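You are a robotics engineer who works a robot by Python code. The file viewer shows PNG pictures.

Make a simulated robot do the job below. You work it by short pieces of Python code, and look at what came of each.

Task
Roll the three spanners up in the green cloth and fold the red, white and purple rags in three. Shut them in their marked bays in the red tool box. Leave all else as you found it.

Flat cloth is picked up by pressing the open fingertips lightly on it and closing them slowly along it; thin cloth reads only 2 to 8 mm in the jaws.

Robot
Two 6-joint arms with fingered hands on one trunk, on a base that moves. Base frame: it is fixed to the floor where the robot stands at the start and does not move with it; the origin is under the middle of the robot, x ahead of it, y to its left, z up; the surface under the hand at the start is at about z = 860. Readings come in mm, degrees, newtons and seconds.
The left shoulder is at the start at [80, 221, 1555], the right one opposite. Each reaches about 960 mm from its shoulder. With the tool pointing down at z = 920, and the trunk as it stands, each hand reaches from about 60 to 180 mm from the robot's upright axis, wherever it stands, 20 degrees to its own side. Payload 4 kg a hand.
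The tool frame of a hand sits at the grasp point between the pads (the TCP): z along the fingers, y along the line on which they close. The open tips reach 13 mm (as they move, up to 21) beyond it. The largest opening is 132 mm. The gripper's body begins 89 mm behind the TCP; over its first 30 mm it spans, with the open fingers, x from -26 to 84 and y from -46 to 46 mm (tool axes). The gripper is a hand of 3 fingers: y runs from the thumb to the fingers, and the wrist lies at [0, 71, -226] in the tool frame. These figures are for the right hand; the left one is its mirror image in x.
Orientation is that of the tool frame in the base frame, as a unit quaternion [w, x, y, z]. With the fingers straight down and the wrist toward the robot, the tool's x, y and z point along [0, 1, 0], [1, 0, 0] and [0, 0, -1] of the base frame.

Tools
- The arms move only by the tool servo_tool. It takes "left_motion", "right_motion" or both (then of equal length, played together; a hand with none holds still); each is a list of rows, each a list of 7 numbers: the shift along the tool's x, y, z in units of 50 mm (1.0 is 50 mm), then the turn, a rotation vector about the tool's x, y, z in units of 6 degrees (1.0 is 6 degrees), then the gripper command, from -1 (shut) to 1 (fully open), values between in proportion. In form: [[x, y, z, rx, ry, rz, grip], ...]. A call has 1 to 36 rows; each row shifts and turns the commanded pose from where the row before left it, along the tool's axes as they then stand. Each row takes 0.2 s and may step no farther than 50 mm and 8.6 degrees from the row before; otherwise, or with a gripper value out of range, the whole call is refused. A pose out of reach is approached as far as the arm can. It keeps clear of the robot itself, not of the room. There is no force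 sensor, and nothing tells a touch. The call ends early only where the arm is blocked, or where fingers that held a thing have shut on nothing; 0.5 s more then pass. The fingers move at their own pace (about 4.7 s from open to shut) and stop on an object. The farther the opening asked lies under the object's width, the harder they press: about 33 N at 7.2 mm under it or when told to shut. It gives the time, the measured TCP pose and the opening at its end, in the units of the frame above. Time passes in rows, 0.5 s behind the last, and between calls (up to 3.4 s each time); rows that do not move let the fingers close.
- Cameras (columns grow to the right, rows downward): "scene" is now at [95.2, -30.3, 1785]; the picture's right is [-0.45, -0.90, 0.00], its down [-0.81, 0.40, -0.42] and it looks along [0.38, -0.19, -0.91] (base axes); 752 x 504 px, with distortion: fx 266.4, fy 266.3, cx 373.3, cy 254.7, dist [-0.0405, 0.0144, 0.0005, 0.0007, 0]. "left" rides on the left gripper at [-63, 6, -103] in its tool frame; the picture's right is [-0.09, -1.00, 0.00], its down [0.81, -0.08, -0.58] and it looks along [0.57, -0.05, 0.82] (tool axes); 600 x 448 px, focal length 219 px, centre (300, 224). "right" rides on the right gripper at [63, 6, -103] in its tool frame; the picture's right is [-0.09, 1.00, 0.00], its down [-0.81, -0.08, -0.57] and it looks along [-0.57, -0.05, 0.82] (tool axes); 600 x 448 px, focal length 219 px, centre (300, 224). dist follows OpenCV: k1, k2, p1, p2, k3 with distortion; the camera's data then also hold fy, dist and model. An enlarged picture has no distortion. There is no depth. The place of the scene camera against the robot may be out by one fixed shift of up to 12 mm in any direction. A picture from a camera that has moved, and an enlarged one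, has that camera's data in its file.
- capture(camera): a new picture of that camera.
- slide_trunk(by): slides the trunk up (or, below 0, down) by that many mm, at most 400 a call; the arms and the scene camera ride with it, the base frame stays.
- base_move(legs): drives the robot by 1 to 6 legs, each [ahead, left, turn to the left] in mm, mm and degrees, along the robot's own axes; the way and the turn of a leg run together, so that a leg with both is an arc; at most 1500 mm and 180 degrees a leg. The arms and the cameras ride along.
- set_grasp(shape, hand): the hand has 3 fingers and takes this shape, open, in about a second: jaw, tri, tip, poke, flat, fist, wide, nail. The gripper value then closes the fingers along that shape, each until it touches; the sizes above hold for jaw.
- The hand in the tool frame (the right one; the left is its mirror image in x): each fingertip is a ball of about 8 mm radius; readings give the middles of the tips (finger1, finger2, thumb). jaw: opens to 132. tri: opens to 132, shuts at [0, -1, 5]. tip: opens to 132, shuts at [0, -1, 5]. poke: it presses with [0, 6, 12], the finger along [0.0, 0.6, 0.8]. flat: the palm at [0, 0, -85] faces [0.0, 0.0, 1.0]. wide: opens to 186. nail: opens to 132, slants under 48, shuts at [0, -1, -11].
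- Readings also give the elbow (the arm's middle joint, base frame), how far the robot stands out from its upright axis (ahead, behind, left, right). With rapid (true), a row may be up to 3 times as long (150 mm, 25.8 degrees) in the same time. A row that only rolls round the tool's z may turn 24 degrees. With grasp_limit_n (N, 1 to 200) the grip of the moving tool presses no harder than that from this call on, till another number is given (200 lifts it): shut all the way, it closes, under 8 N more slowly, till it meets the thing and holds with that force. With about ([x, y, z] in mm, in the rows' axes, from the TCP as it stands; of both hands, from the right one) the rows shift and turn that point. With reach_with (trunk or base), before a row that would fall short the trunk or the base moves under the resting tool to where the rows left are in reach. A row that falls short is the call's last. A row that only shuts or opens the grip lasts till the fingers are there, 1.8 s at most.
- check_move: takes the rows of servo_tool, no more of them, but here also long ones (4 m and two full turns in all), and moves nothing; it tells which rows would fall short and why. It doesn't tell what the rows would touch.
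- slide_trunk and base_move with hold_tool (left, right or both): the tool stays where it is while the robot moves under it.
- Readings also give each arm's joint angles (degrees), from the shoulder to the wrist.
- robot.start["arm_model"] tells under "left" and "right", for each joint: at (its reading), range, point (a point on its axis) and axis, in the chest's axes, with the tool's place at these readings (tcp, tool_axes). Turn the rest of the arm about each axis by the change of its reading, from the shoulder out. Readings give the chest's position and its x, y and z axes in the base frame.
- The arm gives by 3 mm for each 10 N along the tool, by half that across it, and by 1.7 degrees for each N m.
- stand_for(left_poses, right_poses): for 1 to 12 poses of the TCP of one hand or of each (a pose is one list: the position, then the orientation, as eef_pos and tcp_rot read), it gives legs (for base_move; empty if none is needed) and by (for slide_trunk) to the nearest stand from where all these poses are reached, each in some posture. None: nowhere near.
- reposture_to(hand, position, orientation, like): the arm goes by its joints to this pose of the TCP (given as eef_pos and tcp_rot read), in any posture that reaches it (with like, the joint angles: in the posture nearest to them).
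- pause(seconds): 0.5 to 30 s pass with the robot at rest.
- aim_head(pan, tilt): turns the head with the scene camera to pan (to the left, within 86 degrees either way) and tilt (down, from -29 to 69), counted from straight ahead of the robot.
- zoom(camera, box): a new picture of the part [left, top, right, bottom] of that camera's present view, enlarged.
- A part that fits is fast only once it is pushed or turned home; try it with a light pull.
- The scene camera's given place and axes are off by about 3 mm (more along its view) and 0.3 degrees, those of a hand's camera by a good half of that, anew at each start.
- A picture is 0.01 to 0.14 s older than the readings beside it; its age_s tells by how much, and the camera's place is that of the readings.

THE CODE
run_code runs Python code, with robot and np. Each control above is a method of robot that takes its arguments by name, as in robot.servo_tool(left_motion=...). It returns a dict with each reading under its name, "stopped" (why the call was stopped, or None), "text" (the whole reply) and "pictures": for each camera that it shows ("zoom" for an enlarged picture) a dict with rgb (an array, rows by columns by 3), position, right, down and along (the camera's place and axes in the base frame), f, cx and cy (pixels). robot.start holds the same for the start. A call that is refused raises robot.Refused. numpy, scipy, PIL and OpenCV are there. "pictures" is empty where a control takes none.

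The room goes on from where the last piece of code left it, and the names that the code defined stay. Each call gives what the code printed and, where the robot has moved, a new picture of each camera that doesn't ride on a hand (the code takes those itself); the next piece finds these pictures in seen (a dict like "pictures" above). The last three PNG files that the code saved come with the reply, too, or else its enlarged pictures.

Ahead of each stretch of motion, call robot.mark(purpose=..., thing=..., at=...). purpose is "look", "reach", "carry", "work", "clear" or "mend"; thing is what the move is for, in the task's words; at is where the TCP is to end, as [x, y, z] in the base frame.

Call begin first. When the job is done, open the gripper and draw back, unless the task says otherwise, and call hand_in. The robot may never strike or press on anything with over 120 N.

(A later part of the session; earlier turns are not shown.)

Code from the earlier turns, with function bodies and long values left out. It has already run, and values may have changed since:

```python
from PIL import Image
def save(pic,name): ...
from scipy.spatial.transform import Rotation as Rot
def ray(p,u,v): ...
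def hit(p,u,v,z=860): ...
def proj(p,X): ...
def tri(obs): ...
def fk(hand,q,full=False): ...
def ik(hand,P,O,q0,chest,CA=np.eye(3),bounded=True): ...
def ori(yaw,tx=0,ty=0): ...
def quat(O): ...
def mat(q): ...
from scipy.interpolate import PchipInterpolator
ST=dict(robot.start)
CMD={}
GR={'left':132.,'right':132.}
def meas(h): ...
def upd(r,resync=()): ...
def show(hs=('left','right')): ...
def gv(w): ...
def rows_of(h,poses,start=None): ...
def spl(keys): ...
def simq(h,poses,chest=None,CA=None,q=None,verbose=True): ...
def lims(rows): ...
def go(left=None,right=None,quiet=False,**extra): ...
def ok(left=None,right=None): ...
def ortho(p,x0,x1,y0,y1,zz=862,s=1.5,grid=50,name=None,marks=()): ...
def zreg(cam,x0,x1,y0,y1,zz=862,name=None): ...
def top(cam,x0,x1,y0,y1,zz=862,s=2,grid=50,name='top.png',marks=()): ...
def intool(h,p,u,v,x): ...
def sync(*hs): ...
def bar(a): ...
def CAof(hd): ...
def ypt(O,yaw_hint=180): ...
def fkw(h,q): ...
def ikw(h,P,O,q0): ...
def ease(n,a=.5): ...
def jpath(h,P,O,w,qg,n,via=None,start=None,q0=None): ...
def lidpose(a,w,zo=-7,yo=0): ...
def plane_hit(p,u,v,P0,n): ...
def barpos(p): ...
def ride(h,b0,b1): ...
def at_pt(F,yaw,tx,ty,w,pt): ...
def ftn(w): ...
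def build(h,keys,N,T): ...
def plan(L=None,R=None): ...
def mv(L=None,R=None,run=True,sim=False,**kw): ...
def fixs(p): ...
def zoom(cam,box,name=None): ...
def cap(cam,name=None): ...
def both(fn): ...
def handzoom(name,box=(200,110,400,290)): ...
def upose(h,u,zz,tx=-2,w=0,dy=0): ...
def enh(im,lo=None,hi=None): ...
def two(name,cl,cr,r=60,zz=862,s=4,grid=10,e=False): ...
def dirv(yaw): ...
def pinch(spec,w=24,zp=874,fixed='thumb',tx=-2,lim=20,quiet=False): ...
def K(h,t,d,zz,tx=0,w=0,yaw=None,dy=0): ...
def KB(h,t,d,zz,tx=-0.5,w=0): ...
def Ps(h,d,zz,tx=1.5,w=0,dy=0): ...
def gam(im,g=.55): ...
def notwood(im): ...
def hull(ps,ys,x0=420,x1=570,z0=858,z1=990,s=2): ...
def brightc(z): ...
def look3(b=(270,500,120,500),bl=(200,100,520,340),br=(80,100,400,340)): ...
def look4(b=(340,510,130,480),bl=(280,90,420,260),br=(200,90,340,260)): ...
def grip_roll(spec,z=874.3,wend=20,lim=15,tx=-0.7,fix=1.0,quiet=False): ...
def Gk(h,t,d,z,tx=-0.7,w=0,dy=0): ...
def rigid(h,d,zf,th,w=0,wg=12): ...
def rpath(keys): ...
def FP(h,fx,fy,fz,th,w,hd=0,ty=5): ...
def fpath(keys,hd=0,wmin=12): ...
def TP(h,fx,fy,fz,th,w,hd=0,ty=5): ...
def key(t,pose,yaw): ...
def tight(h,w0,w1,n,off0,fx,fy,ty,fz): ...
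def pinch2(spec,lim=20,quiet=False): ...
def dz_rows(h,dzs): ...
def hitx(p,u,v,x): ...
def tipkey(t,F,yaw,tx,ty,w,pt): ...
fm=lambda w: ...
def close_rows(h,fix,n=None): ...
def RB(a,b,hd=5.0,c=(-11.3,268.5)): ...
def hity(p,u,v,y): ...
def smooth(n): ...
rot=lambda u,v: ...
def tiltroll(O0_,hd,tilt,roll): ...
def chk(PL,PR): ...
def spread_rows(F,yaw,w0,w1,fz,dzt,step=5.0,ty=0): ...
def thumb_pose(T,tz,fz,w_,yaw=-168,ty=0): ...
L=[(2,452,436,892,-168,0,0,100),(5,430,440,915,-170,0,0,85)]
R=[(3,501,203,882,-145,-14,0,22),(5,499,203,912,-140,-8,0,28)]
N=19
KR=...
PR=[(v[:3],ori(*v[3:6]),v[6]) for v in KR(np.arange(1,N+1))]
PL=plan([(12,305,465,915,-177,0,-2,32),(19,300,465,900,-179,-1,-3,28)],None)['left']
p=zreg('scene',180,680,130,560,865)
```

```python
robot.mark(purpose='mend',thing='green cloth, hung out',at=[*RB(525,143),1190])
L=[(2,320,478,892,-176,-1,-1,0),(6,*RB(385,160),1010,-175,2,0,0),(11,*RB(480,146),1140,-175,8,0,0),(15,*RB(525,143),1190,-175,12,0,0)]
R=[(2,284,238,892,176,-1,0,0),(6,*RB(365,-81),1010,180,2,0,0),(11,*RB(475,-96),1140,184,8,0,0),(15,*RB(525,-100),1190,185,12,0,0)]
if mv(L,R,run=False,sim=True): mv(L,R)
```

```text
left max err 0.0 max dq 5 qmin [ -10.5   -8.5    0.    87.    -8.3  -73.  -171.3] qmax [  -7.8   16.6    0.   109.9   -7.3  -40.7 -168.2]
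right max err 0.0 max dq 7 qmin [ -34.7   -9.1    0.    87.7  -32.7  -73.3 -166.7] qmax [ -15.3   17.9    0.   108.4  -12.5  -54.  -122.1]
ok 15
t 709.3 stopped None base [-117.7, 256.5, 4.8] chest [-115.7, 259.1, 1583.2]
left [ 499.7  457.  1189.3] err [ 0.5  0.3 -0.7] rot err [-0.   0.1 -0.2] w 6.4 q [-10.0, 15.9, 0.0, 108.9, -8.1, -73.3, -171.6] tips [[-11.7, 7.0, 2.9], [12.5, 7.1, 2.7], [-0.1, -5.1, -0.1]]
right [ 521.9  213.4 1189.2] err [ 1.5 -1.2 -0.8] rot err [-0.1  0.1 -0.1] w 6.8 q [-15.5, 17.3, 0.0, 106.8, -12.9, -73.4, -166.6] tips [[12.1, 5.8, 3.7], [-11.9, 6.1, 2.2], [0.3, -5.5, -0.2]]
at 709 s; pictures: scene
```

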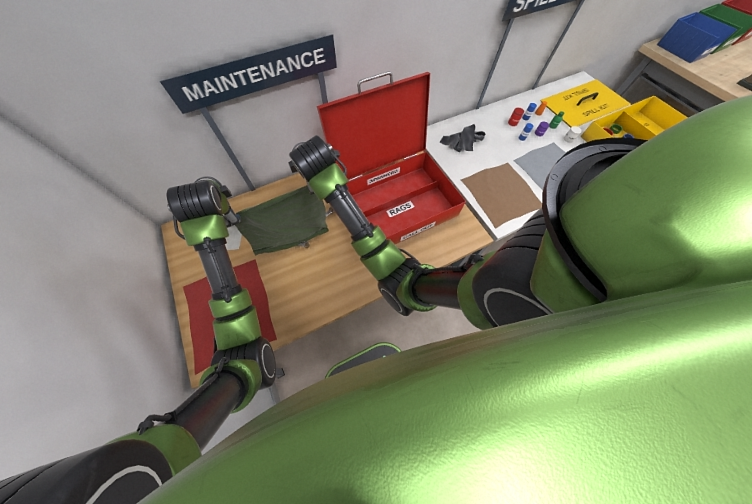

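```python
zs=zoom('scene',(230,185,380,285));Image.fromarray(gam(zs['rgb'],.7)).resize((1128,756),Image.BICUBIC).save('z.png')
a=cap('left');b=cap('right');Image.fromarray(np.hstack([gam(a['rgb'],.6),gam(b['rgb'],.7)])).save('h.png')
```

```text
at 711 s; pictures: z.png, h.png
```

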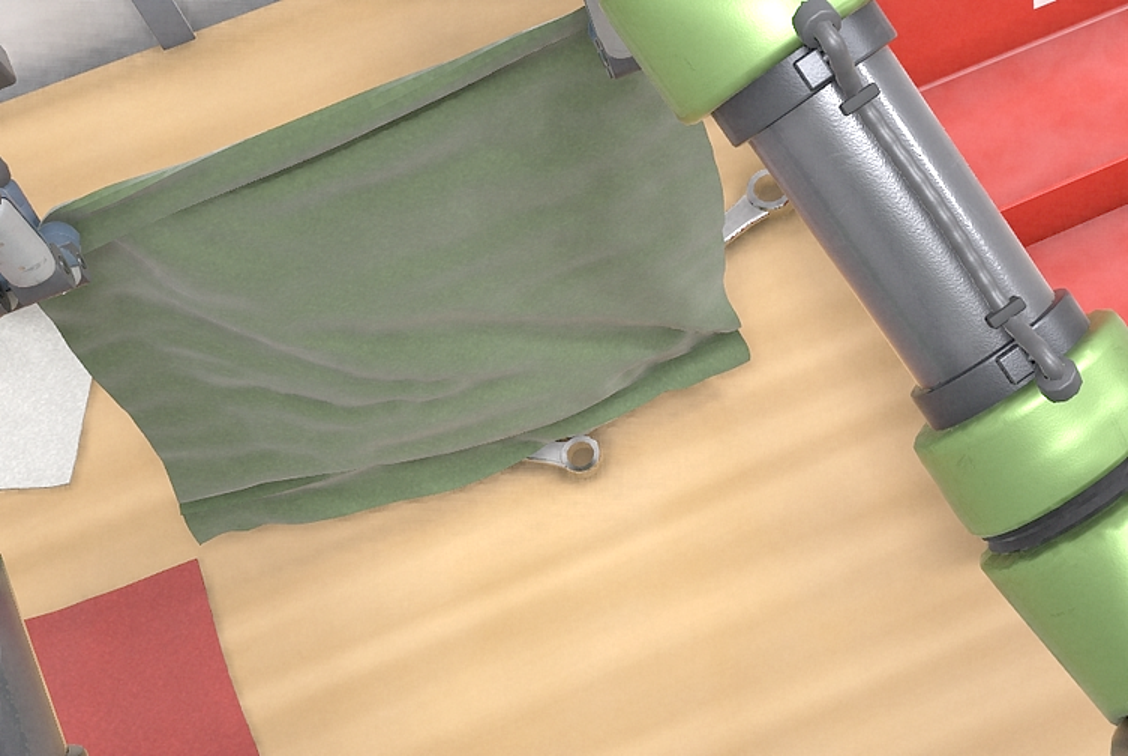

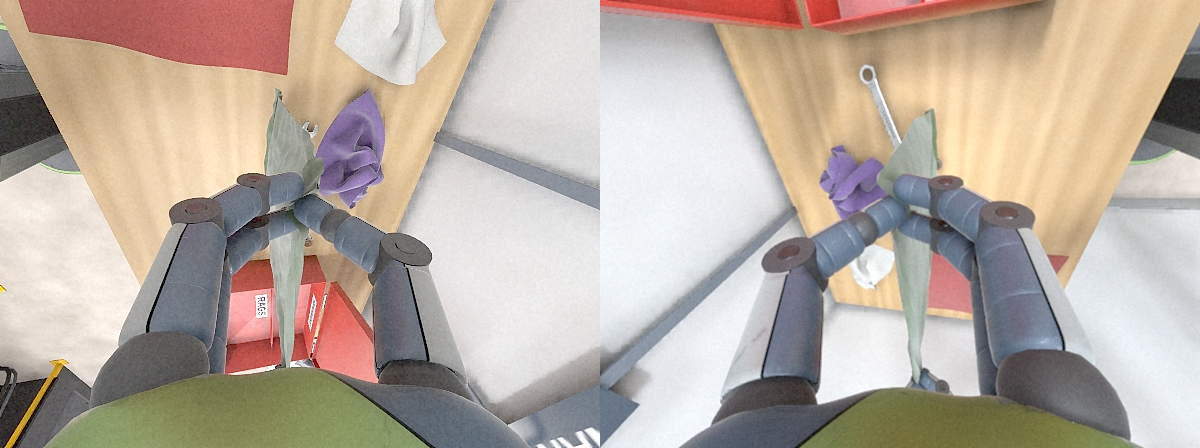

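```python
print('B',tri([(zs,202/1.5,545/1.5),(a,277,88)]),'A',tri([(zs,750/1.5,358/1.5),(b,332,108)]))
```

```text
B (array([517.4, 495.8, 903.7]), [0.34916227692476304, 0.3491622769245372]) A (array([532.2, 205.3, 883.1]), [0.3945238572001436, 0.39452385720014105])
at 711 s; pictures: none, as the robot has not moved
```

```python
robot.mark(purpose='mend',thing='green cloth, laid flat',at=[*RB(243,143),882])
L=[(3,*RB(506,143),1150,-175,12,0,0),(6,*RB(452,143),1108,-175,12,0,0),(11,*RB(348,143),1015,-175,14,0,0),(16,*RB(268,143),920,-175,20,0,0),(18,*RB(245,143),884,-175,24,0,0)]
R=[(3,*RB(506,-100),1168,185,12,0,0),(6,*RB(447,-100),1122,185,12,0,0),(11,*RB(336,-100),1022,185,14,0,0),(16,*RB(252,-100),922,185,20,0,0),(18,*RB(228,-100),884,185,24,0,0)]
if mv(L,R,run=False,sim=True): mv(L,R)
p=zreg('scene',180,680,130,560,865);Image.fromarray(gam(ortho(p,180,680,130,560,862,2,25),.7)).save('top.png')
a=cap('left');b=cap('right');Image.fromarray(np.hstack([gam(a['rgb'],.6),gam(b['rgb'],.7)])).save('h.png')
```

```text
left max err 0.0 max dq 15 qmin [ -33.3  -29.7    0.    95.   -80.3  -71.1 -171. ] qmax [-10.2  15.    0.  115.2  -8.5 -28.3 -85.1]
right max err 0.0 max dq 11 qmin [ -49.9  -27.7    0.    93.9  -76.2  -72.6 -166.5] qmax [-15.4  16.9   0.  116.  -12.7 -40.7 -81.7]
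ok 18
t 715.6 stopped None base [-117.7, 256.5, 4.8] chest [-119.6, 258.7, 1583.3]
left [220.2 432.9 883.1] err [-0.1  0.6 -0.9] rot err [ 0.  -0.1 -0. ] w 6.4 q [-33.3, -29.9, 0.0, 94.8, -81.2, -30.0, -84.3] tips [[-11.7, 7.0, 2.9], [12.5, 7.1, 2.7], [-0.1, -5.1, -0.1]]
right [225.4 188.2 883.4] err [ 0.9 -0.6 -0.6] rot err [-0.2  0.3 -0.3] w 6.7 q [-50.0, -27.4, 0.0, 93.9, -75.6, -45.5, -82.1] tips [[12.1, 5.8, 3.7], [-11.9, 6.1, 2.2], [0.3, -5.5, -0.2]]
at 716 s; pictures: scene, top.png, h.png
```

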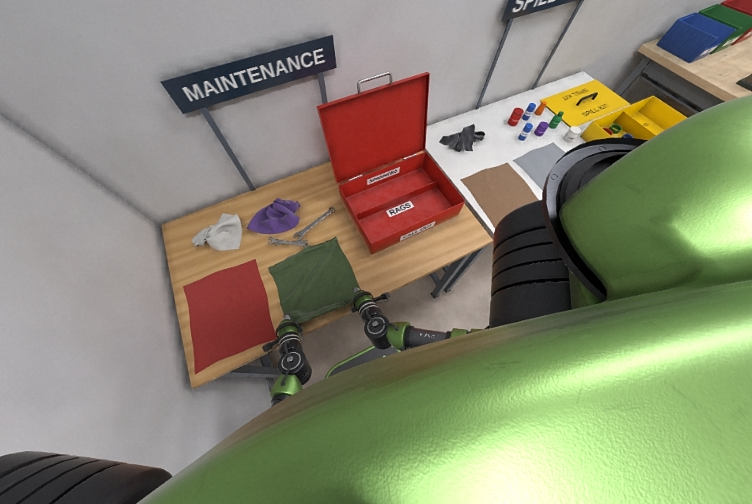

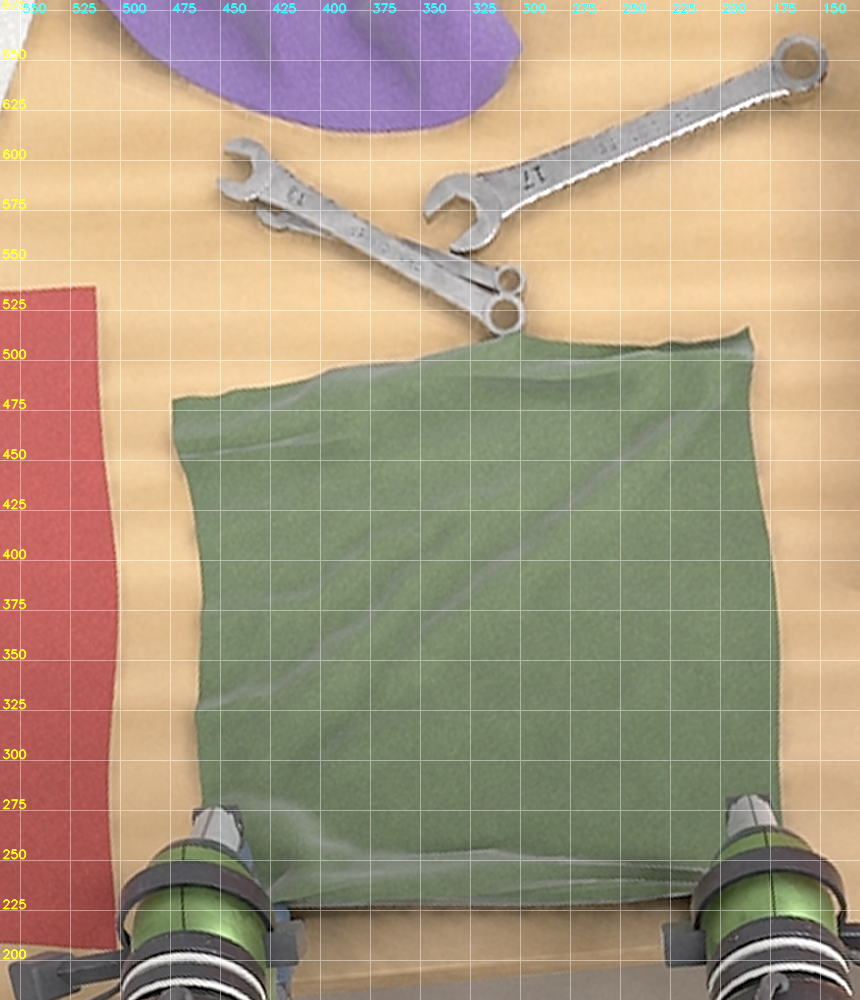

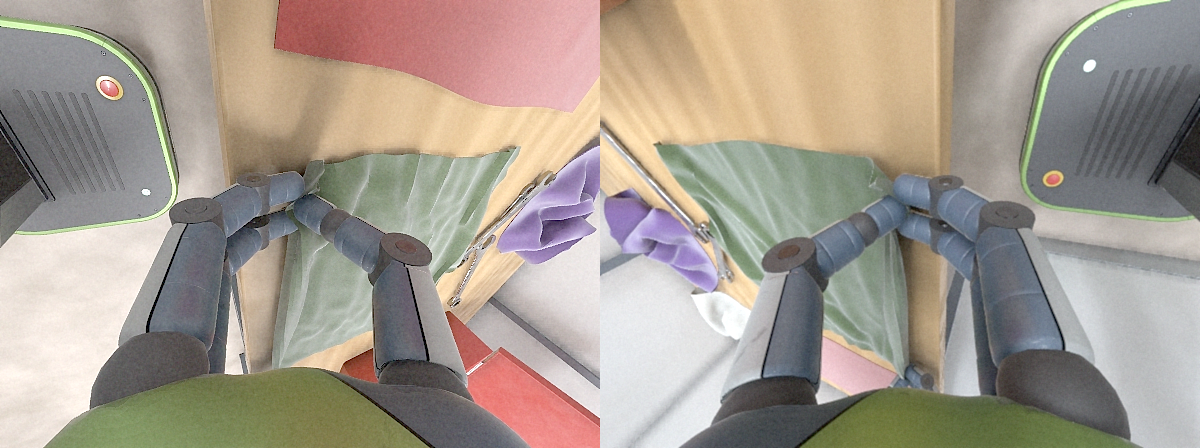

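```python
robot.mark(purpose='clear',thing='green cloth',at=[*RB(245,143),935])
L=[(3,*RB(239,143),885,-175,24,0,16),(5,*RB(236,143),890,-175,22,0,28),(8,*RB(250,140),935,-175,14,0,30)]
R=[(3,*RB(223,-100),885,185,24,0,16),(5,*RB(220,-100),890,185,22,0,28),(8,*RB(240,-98),935,184,14,0,30)]
if mv(L,R,run=False,sim=True): mv(L,R,quiet=True)
p=zreg('scene',180,680,130,560,865);Image.fromarray(gam(ortho(p,180,680,130,560,862,2,25),.7)).save('top.png')
b_=(490,680,130,470);p=zreg('scene',*b_,866);Image.fromarray(gam(ortho(p,*b_,866,3.5,10),.7)).save('o.png')
```

```text
left max err 0.0 max dq 15 qmin [ -34.1  -30.6    0.    94.8  -80.2  -35.1 -129.4] qmax [-26.9 -29.2   0.  108.4 -39.5 -30.  -84.8]
right max err 0.0 max dq 13 qmin [ -50.6  -28.4    0.    93.8  -76.   -45.6 -115.1] qmax [-39.8 -26.9   0.  107.1 -47.8 -43.8 -81.6]
ok 8
at 719 s; pictures: scene, top.png, o.png
```

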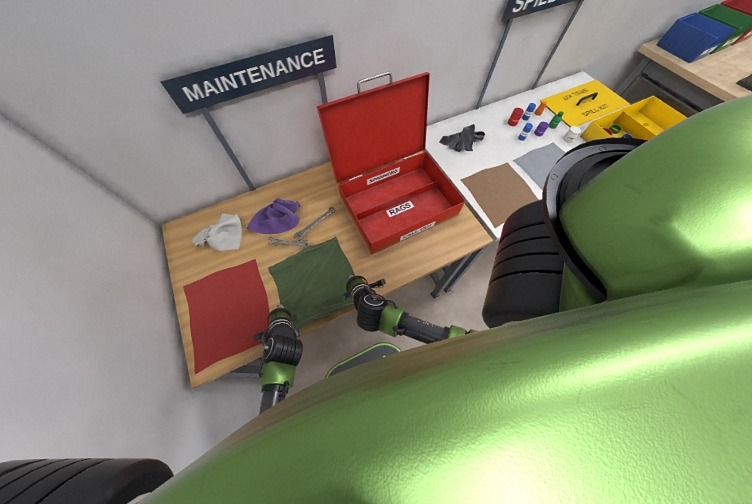

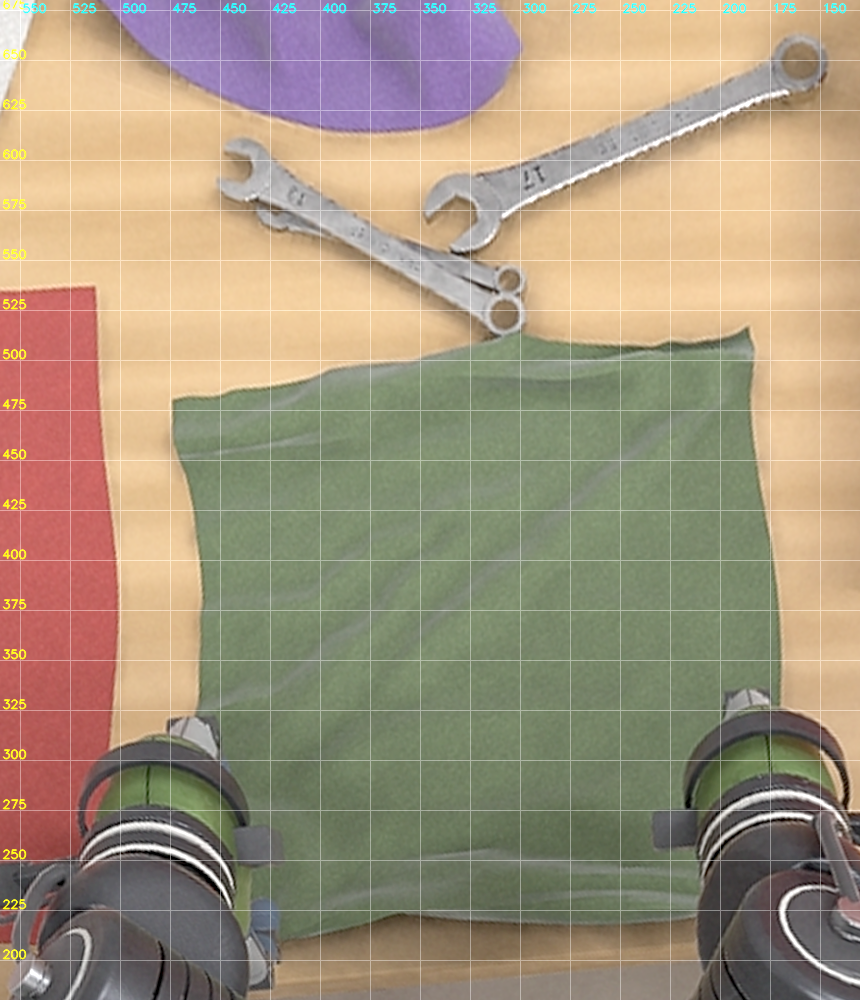

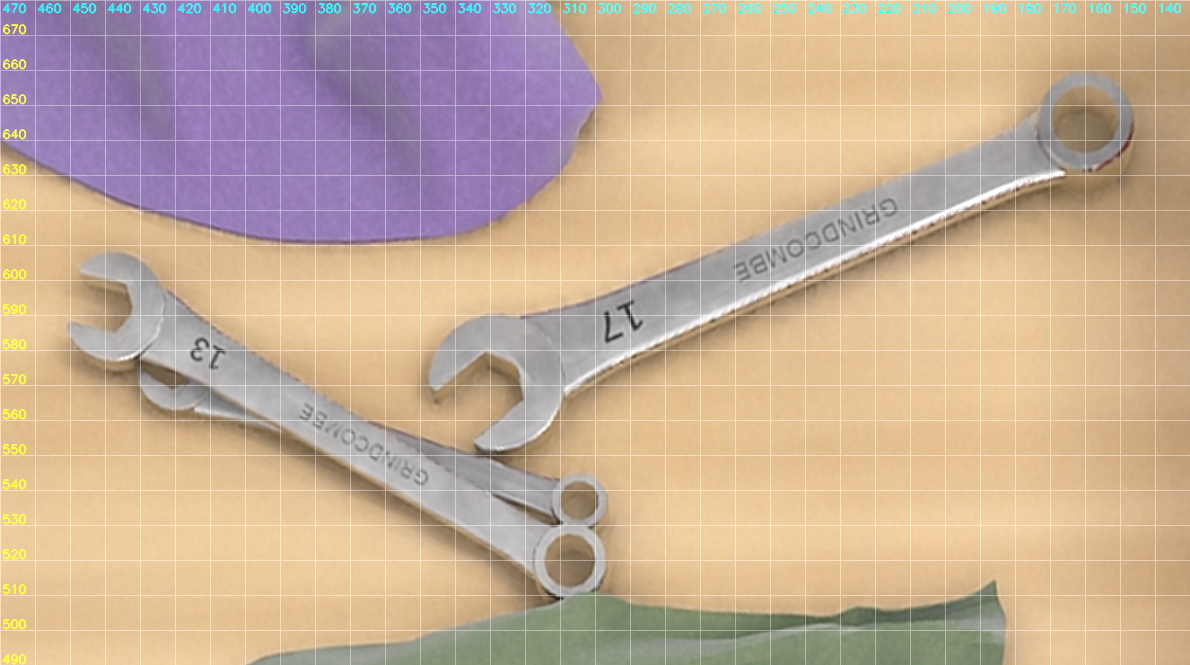

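```python
ch=np.array(ST['chest position'])
for dx,dz in((110,0),(135,0),(135,-40),(150,0)):
    c2=ch+np.array([np.cos(np.radians(4.8))*dx+3,np.sin(np.radians(4.8))*dx,dz]);print(dx,dz,c2)
    simq('right',[(np.array([641,160,858]),ori(181,0),0),(np.array([410,229,862]),ori(162,0),0)],chest=c2,q=[-15,25,0,45,-10,-45,-160])
    simq('left',[(np.array([585,296,858]),ori(-157,0),0),(np.array([400,376,862]),ori(-176,0),0),(np.array([560,375,858]),ori(-208,0),0)],chest=c2,q=[-25,25,0,45,-10,-45,-130])
```

```text
110 0 [  -7.   267.8 1583.2]
1 [641 160 858] [  -7.2   26.7    0.    37.4  -16.5  -25.8 -156.4] e0 dq19
2 [410 229 862] [ -32.6   -6.     0.    81.9  -38.8  -57.5 -108.4] e0 dq48
1 [585 296 858] [-30.7  40.3   0.   12.1 -54.2 -36.3 -90.7] e2 dq44
2 [400 376 862] [ -34.    37.5    0.     1.   -52.7  -36.6 -105. ] e115 dq14
3 [560 375 858] [ -21.4   42.5    0.     1.   -16.2   -7.8 -173. ] e50 dq68
135 0 [  17.9  269.9 1583.2]
1 [641 160 858] [  -7.5   20.3    0.    47.9  -15.   -29.7 -158. ] e0 dq15
2 [410 229 862] [ -35.1   -9.1    0.    84.9  -39.4  -59.  -106.1] e0 dq52
1 [585 296 858] [ -32.2   29.     0.    33.5  -45.1  -44.1 -101.7] e0 dq35
2 [400 376 862] [ -31.3  -11.5    0.    87.1  -28.1  -43.4 -134.7] e0 dq54
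3 [560 375 858] [ -24.1   12.     0.    58.2  -12.8  -29.3 -173. ] e46 dq38
135 -40 [  17.9  269.9 1543.2]
1 [641 160 858] [  -7.5   16.6    0.    60.5  -11.9  -38.5 -161.8] e0 dq16
2 [410 229 862] [ -35.1  -10.9    0.    93.6  -37.1  -64.3 -110.9] e0 dq51
1 [585 296 858] [ -32.2   23.2    0.    50.6  -38.3  -52.6 -111.7] e0 dq28
2 [400 376 862] [ -31.3  -13.3    0.    95.7  -25.2  -49.4 -138.9] e0 dq45
3 [560 375 858] [ -24.5    8.9    0.    69.5  -12.   -37.4 -173. ] e50 dq34
150 0 [  32.9  271.2 1583.2]
1 [641 160 858] [  -7.8   17.     0.    52.8  -14.5  -31.4 -158.4] e0 dq14
2 [410 229 862] [ -36.9  -10.9    0.    86.6  -39.8  -59.9 -104.5] e0 dq54
1 [585 296 858] [ -33.1   25.1    0.    40.2  -43.4  -46.7 -103.5] e0 dq33
2 [400 376 862] [ -32.9  -13.4    0.    88.7  -29.2  -44.  -132.5] e0 dq49
3 [560 375 858] [ -24.8    9.3    0.    62.   -12.4  -30.4 -173. ] e44 dq41
at 719 s; pictures: none, as the robot has not moved
```

```python
robot.mark(purpose='reach',thing='17 spanner',at=[641,160,890])
upd(robot.base_move(legs=[[135,0,0]]))
upd(robot.set_grasp(shape='nail',hand='left'));upd(robot.set_grasp(shape='nail',hand='right'))
sync('left','right'); show(); GR['left']=ST['left_grip_width']; GR['right']=ST['right_grip_width']
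```

```text
t 722.8 stopped None base [16.1, 273.0, 4.8] chest [15.1, 270.3, 1583.2]
left [360.3 442.3 934.2] err [0. 0. 0.] rot err [0. 0. 0.] w 131.8 q [-27.0, -29.9, 0.0, 108.7, -40.3, -34.4, -128.6] tips [[-12.3, 72.0, 4.6], [12.6, 74.2, 4.7], [0.6, -75.4, 4.1]]
right [371.2 202.7 934.4] err [0. 0. 0.] rot err [0. 0. 0.] w 132.0 q [-40.9, -27.2, 0.0, 107.3, -49.0, -46.3, -113.6] tips [[11.4, 73.1, 6.0], [-11.7, 73.6, 7.1], [-0.5, -72.7, 5.4]]
at 723 s; pictures: scene
```

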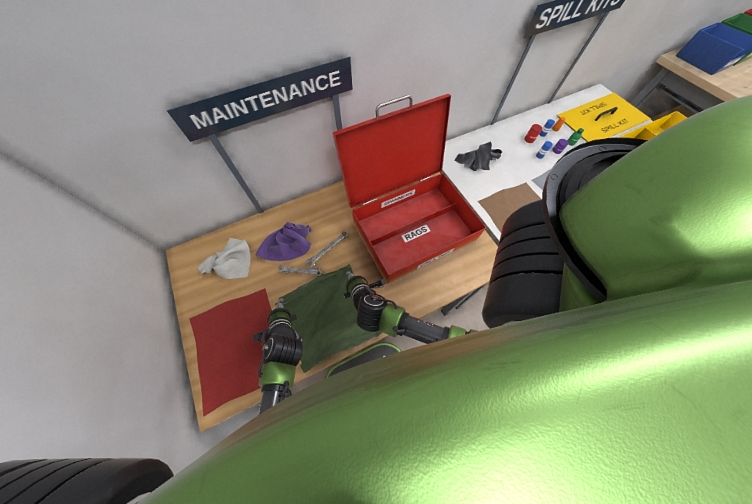

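```python
L=[(8,500,345,925,-163,6,8,80),(18,584,298,884,-157.4,0,10,33)]
R=[(8,540,192,925,189,6,2,80),(18,631,186,884,193,0,3,30)]
if mv(L,R,run=False,sim=True): mv(L,R,grasp_limit_n=200)
two('o.png',(584,298),(631,186),r=50,zz=867,s=6)
a=cap('left');b=cap('right');Image.fromarray(np.hstack([gam(a['rgb'],.7),gam(b['rgb'],.7)])).save('h.png')
```

```text
left max err 0.0 max dq 5 qmin [ -29.5  -25.3    0.    54.5  -38.   -48.8 -128.9] qmax [ -27.7   18.6    0.   106.2  -31.8  -37.9 -111.3]
right max err 2.1 max dq 10 qmin [ -34.   -23.8    0.    57.1  -42.1  -42.7 -173. ] qmax [ -10.8   17.2    0.   105.4   -7.7  -34.8 -124. ]
ok 18
t 727.1 stopped None base [16.0, 273.0, 4.8] chest [18.4, 270.1, 1583.2]
left [584.  297.4 884.2] err [-0.  -0.6  0.2] rot err [-0.2  0.  -0.1] w 32.2 q [-29.0, 17.2, 0.0, 57.1, -32.7, -43.5, -111.9] tips [[-12.3, 23.5, -10.9], [12.5, 24.4, -11.2], [-0.2, -24.5, -11.4]]
right [631.2 186.9 883.2] err [ 0.2  0.9 -0.8] rot err [-0.3 -0.  -0.9] w 29.0 q [-11.1, 16.1, 0.0, 59.2, -8.7, -35.7, -172.1] tips [[12.4, 21.9, -11.2], [-11.9, 21.4, -10.8], [0.3, -23.5, -12.3]]
at 727 s; pictures: scene, o.png, h.png
```

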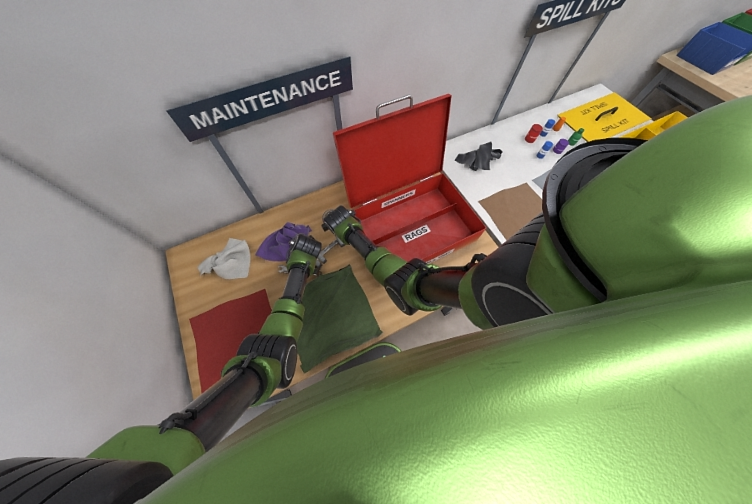

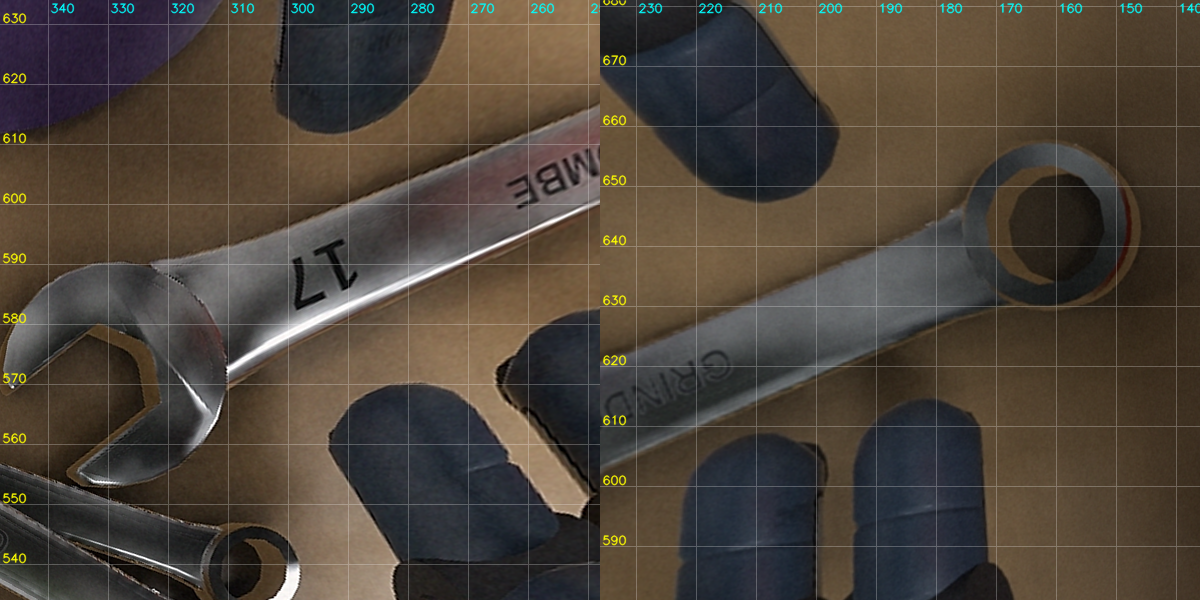

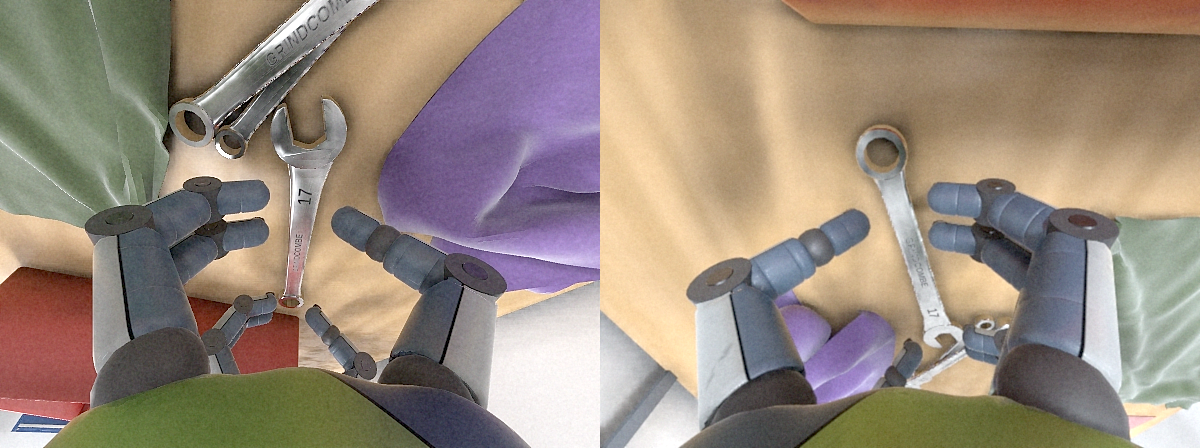

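```python
Ol=ori(-157.4,0,5);Or=ori(192.6,0,2);pl=np.array([586.5,296.5,0]);pr=np.array([633.2,186,0])
PL=[(pl+[0,0,z],Ol,32) for z in(872,863,859,857.2)];PR=[(pr+[0,0,z],Or,28) for z in(872,863,859,857.2)]
if ok(PL,PR):
    go(PL,PR,quiet=True)
    go([(PL[-1][0],Ol,0)]*2,[(PR[-1][0],Or,0)]*2,grasp_limit_n=6)
handzoom('h.png',(200,110,400,290))
```

```text
t 730.0 stopped None base [16.0, 273.0, 4.8] chest [17.7, 270.0, 1583.3]
left [588.3 295.2 858.9] err [ 1.8 -1.3  1.7] rot err [-0.3 -0.1 -0.1] w 14.7 q [-30.5, 23.9, 0.0, 42.6, -40.4, -41.6, -105.0] tips [[-11.6, 15.5, -10.6], [12.1, 12.8, -10.5], [0.4, -16.7, -13.0]]
right [634.9 186.4 858.3] err [1.7 0.4 1.1] rot err [-0.2 -0.2 -0.4] w 12.4 q [-10.4, 18.9, 0.0, 50.4, -7.7, -29.3, -172.3] tips [[12.4, 12.7, -10.3], [-11.1, 15.6, -11.1], [-0.3, -15.0, -12.5]]
at 730 s; pictures: scene, h.png
```

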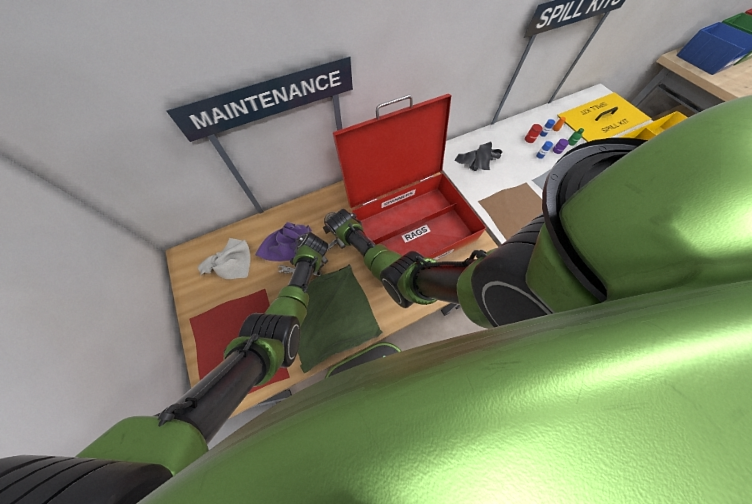

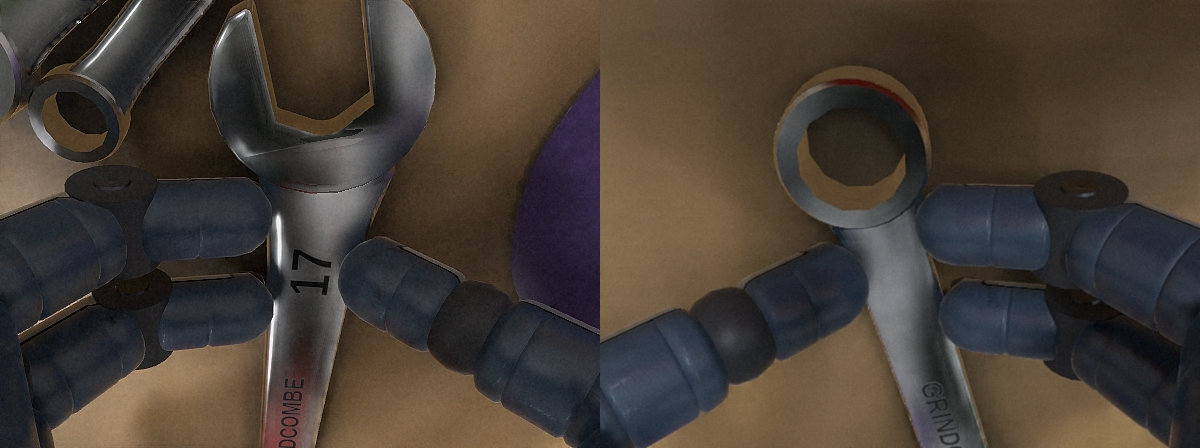

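```python
robot.mark(purpose='carry',thing='17 spanner',at=[586,296,884])
go(dz_rows('left',(4,10,17,25)),dz_rows('right',(4,10,17,25)))
handzoom('h.png',(200,110,400,290))
```

```text
t 731.5 stopped None base [16.0, 273.1, 4.8] chest [19.0, 270.0, 1583.2]
left [587.5 296.2 881.6] err [ 1.  -0.3 -0.6] rot err [-0.3  0.1 -0.1] w 12.7 q [-30.5, 20.8, 0.0, 51.8, -36.3, -46.5, -110.6] tips [[-12.4, 13.9, -11.2], [12.4, 12.2, -11.1], [0.9, -16.4, -12.6]]
right [634.  187.4 881.1] err [ 0.8  1.4 -1.1] rot err [-0.2 -0.1 -0.4] w 10.1 q [-10.5, 16.6, 0.0, 58.1, -6.7, -34.9, -173.4] tips [[12.4, 10.6, -11.1], [-12.8, 14.9, -10.1], [0.2, -13.8, -12.4]]
at 732 s; pictures: scene, h.png
```

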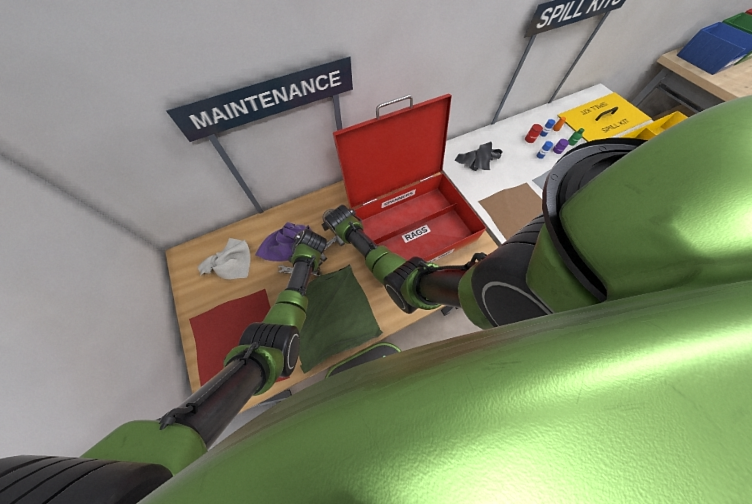

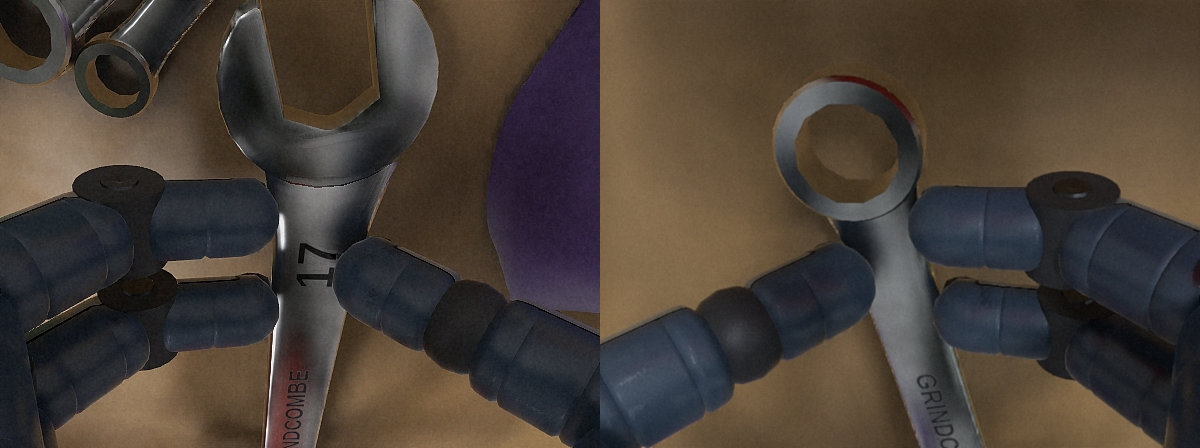

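```python
robot.mark(purpose='carry',thing='17 spanner',at=[400,377,862])
c0=np.array([607.5,244.5,0]);
def rigid(h,c0,keys,N,w=0):
    """keys: (t,cx,cy,dz,dyaw) -> poses of hand h moved rigidly with the point c0"""
    P,O=CMD[h];K=np.array([(0,c0[0],c0[1],0,0)]+list(keys),float);f=PchipInterpolator(K[:,0],K[:,1:],axis=0);out=[]
    for v in f(np.arange(1,N+1)*K[-1,0]/N):
        Rz=Rot.from_euler('z',v[3],degrees=True).as_matrix()
        out.append((Rz@(P-c0)+[v[0],v[1],v[2]],Rz@O,w))
    return out
ky=[(2,600,244,6,-2),(8,490,290,6,-12),(13,412,319,-3,-18.5),(16,405,321,-17,-19),(17,405,321,-20.2,-19)]
PL=rigid('left',c0,ky,17);PR=rigid('right',c0,ky,17)
simq('left',PL,verbose=False);simq('right',PR,verbose=False)
if ok(PL,PR): go(PL,PR)
two('o.png',(405,400),(410,240),r=85,zz=866,s=3.5,grid=20)
```

```text
left max err 0.0 max dq 5 qmin [ -30.5  -12.9    0.    52.3  -35.9  -47.3 -141.3] qmax [ -27.3   20.8    0.    91.   -19.8  -38.8 -112.1]
right max err 0.5 max dq 6 qmin [ -38.4   -7.5    0.    59.3  -38.1  -56.8 -173. ] qmax [ -10.3   16.2    0.    86.5   -6.8  -35.8 -114.5]
t 735.4 stopped None base [16.0, 273.0, 4.8] chest [15.9, 270.5, 1583.4]
left [403.  376.6 862.6] err [ 0.9 -0.4  0.6] rot err [-0.3 -0.1  0.1] w 12.2 q [-27.3, -12.8, 0.0, 88.4, -20.6, -38.7, -140.1] tips [[-11.6, 13.7, -10.1], [12.4, 12.2, -11.1], [0.4, -14.9, -12.7]]
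right [410.9 258.1 862.6] err [0.6 0.8 0.6] rot err [ 0.1 -0.  -0.1] w 10.3 q [-38.6, -7.2, 0.0, 83.5, -38.1, -55.6, -114.4] tips [[12.4, 10.6, -11.1], [-12.8, 14.9, -10.1], [0.4, -13.4, -13.0]]
at 735 s; pictures: scene, o.png
```

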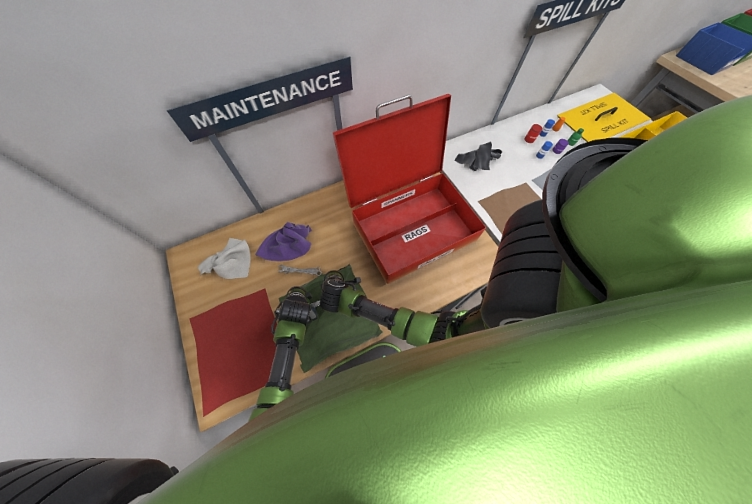

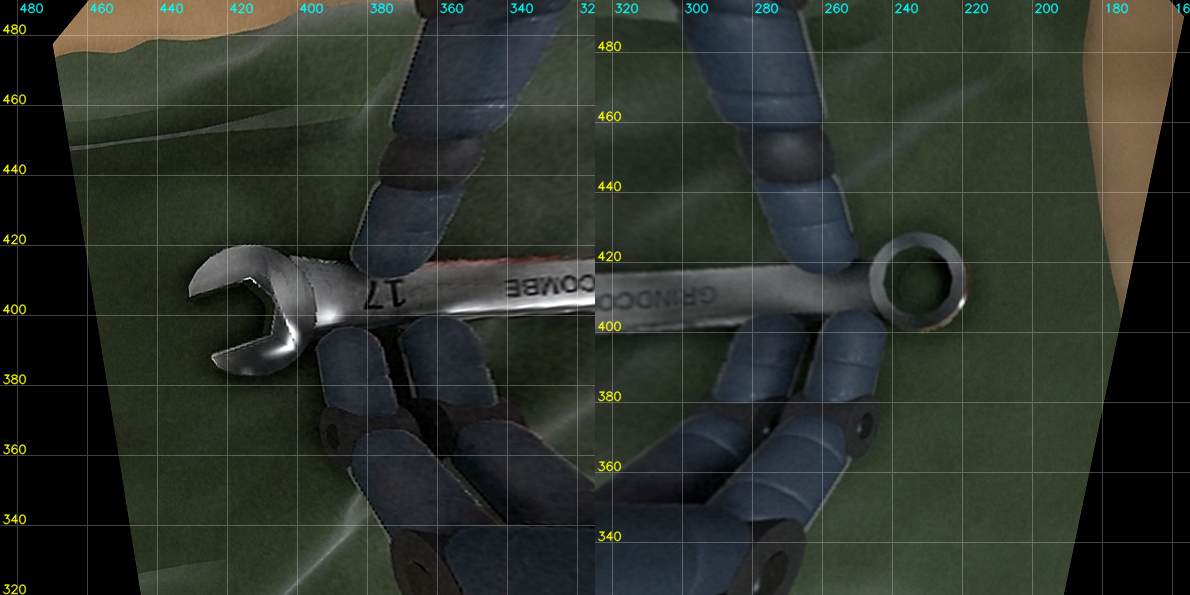

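```python
PL=[(CMD['left'][0]+d,CMD['left'][1],0) for d in([0,-3,2],[0.5,-8,1.5],[0.5,-9,-1])];PR=[(CMD['right'][0]+d,CMD['right'][1],0) for d in([0,-3,2],[0.5,-8,1.5],[0.5,-9,-1])]
go(PL,PR,quiet=True)
robot.mark(purpose='clear',thing='17 spanner',at=[402,368,890])
PL=[(CMD['left'][0]+[0,0,d],CMD['left'][1],w_) for d,w_ in((0,20),(0,26),(0.5,31),(3,32),(16,32))];PR=[(CMD['right'][0]+[0,0,d],CMD['right'][1],w_) for d,w_ in((0,17),(0,23),(0.5,28),(3,29),(16,29))]
go(PL,PR,quiet=True,grasp_limit_n=200)
robot.mark(purpose='reach',thing='13 and 10 spanners',at=[555,371,884])
L=[(2,398,385,905,-173,0,4,32),(8,370,540,950,-150,0,0,32)]
R=[(2,425,255,900,172,0,2,29),(9,555,371,886,155,0,0,29)]
if mv(L,R,run=False,sim=True): mv(L,R)
b_=(495,625,285,465);p=zreg('right',*b_,870);Image.fromarray(gam(ortho(p,*b_,870,5,10),.7)).save('o.png')
a=cap('left');b=cap('right');Image.fromarray(np.hstack([gam(a['rgb'],.7),gam(b['rgb'],.7)])).save('h.png')
```

```text
left max err 0.0 max dq 7 qmin [ -28.5  -21.8    0.    94.2  -22.9  -54.4 -144.3] qmax [  -3.3  -13.7    0.   110.4  -21.1  -44.8 -138.9]
right max err 0.0 max dq 16 qmin [ -37.1   -8.2    0.    41.7  -43.2  -63.  -119.7] qmax [-36.   27.4   0.   89.6 -35.3 -58.8 -93.4]
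ok 9
t 741.9 stopped None base [16.0, 273.0, 4.8] chest [17.3, 272.1, 1583.2]
left [371.1 540.6 949. ] err [ 1.1  0.6 -1. ] rot err [-0.2 -0.1  0.1] w 32.0 q [-3.1, -22.5, 0.0, 111.0, -22.0, -53.9, -144.2] tips [[-12.5, 23.1, -11.3], [12.3, 24.1, -10.3], [-0.2, -25.0, -11.9]]
right [555.6 372.1 885.5] err [ 0.6  1.1 -0.5] rot err [ 0.1  0.2 -0. ] w 29.1 q [-37.3, 26.5, 0.0, 43.7, -42.8, -60.3, -94.0] tips [[12.2, 22.5, -11.4], [-11.4, 23.0, -10.6], [0.1, -23.3, -12.0]]
at 742 s; pictures: scene, o.png, h.png
```

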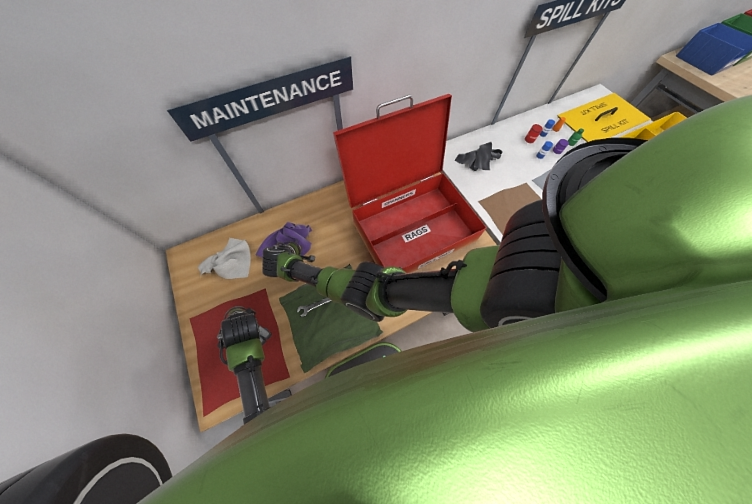

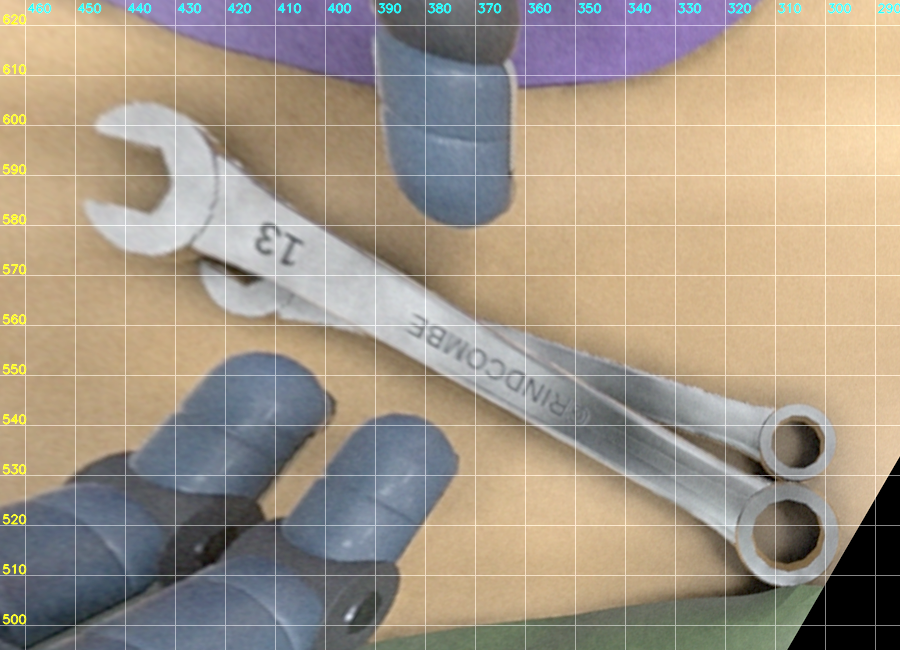

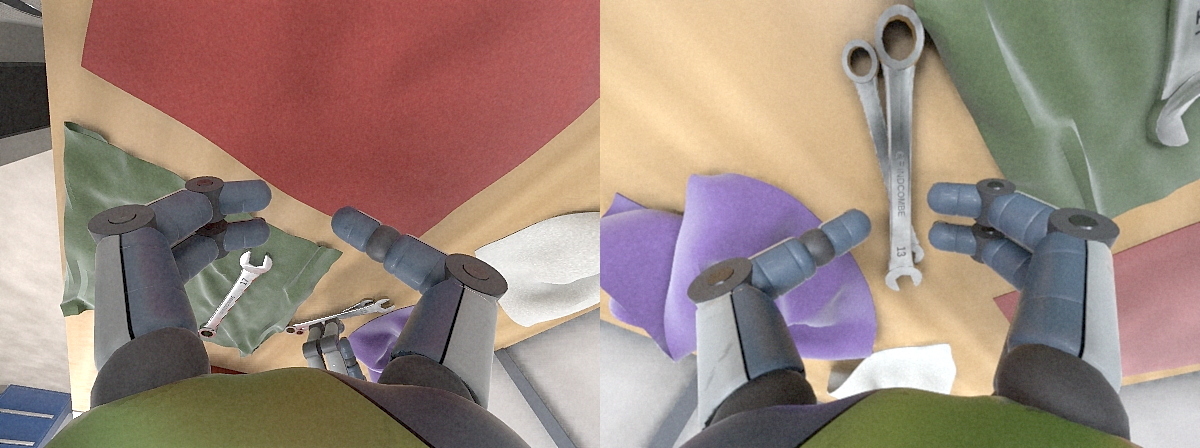

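```python
Or=ori(154,0,0);pr=np.array([554.3,371.3,0])
PR=[(pr+[0,0,z],Or,29) for z in(873,864,859.5,857.0)]
if ok(None,PR):
    go(None,PR,quiet=True);go(None,[(PR[-1][0],Or,0)]*2,grasp_limit_n=6)
    i1=zoom('right',(200,0,400,300))['rgb']
    robot.mark(purpose='carry',thing='13 and 10 spanners',at=[554,371,880])
    go(None,dz_rows('right',(4,10,17,23)))
    i2=zoom('right',(200,0,400,300))['rgb'];Image.fromarray(np.hstack([gam(i1,.7),gam(i2,.7)])).save('h.png')
    p=zreg('left',500,620,290,460,880);Image.fromarray(gam(p['rgb'],.7)).save('z.png')
```

```text
t 745.1 stopped None base [16.0, 273.1, 4.8] chest [16.7, 271.7, 1583.2]
right [555.4 373.1 857.3] err [1.1 1.8 0.3] rot err [-0.  -0.2 -0.1] w 11.3 q [-37.6, 32.8, 0.0, 27.0, -48.0, -54.0, -83.9] tips [[11.2, 12.7, -10.9], [-12.3, 12.3, -10.4], [-0.4, -14.3, -12.9]]
t 746.6 stopped None base [16.0, 273.0, 4.8] chest [17.0, 271.8, 1583.2]
right [554.5 371.6 879.4] err [ 0.2  0.3 -0.6] rot err [-0.1  0.1 -0.1] w 8.2 q [-37.5, 27.4, 0.0, 40.8, -43.9, -59.8, -91.4] tips [[12.0, 11.0, -11.1], [-12.0, 11.2, -11.4], [-1.1, -13.3, -12.4]]
at 747 s; pictures: scene, h.png, z.png
```

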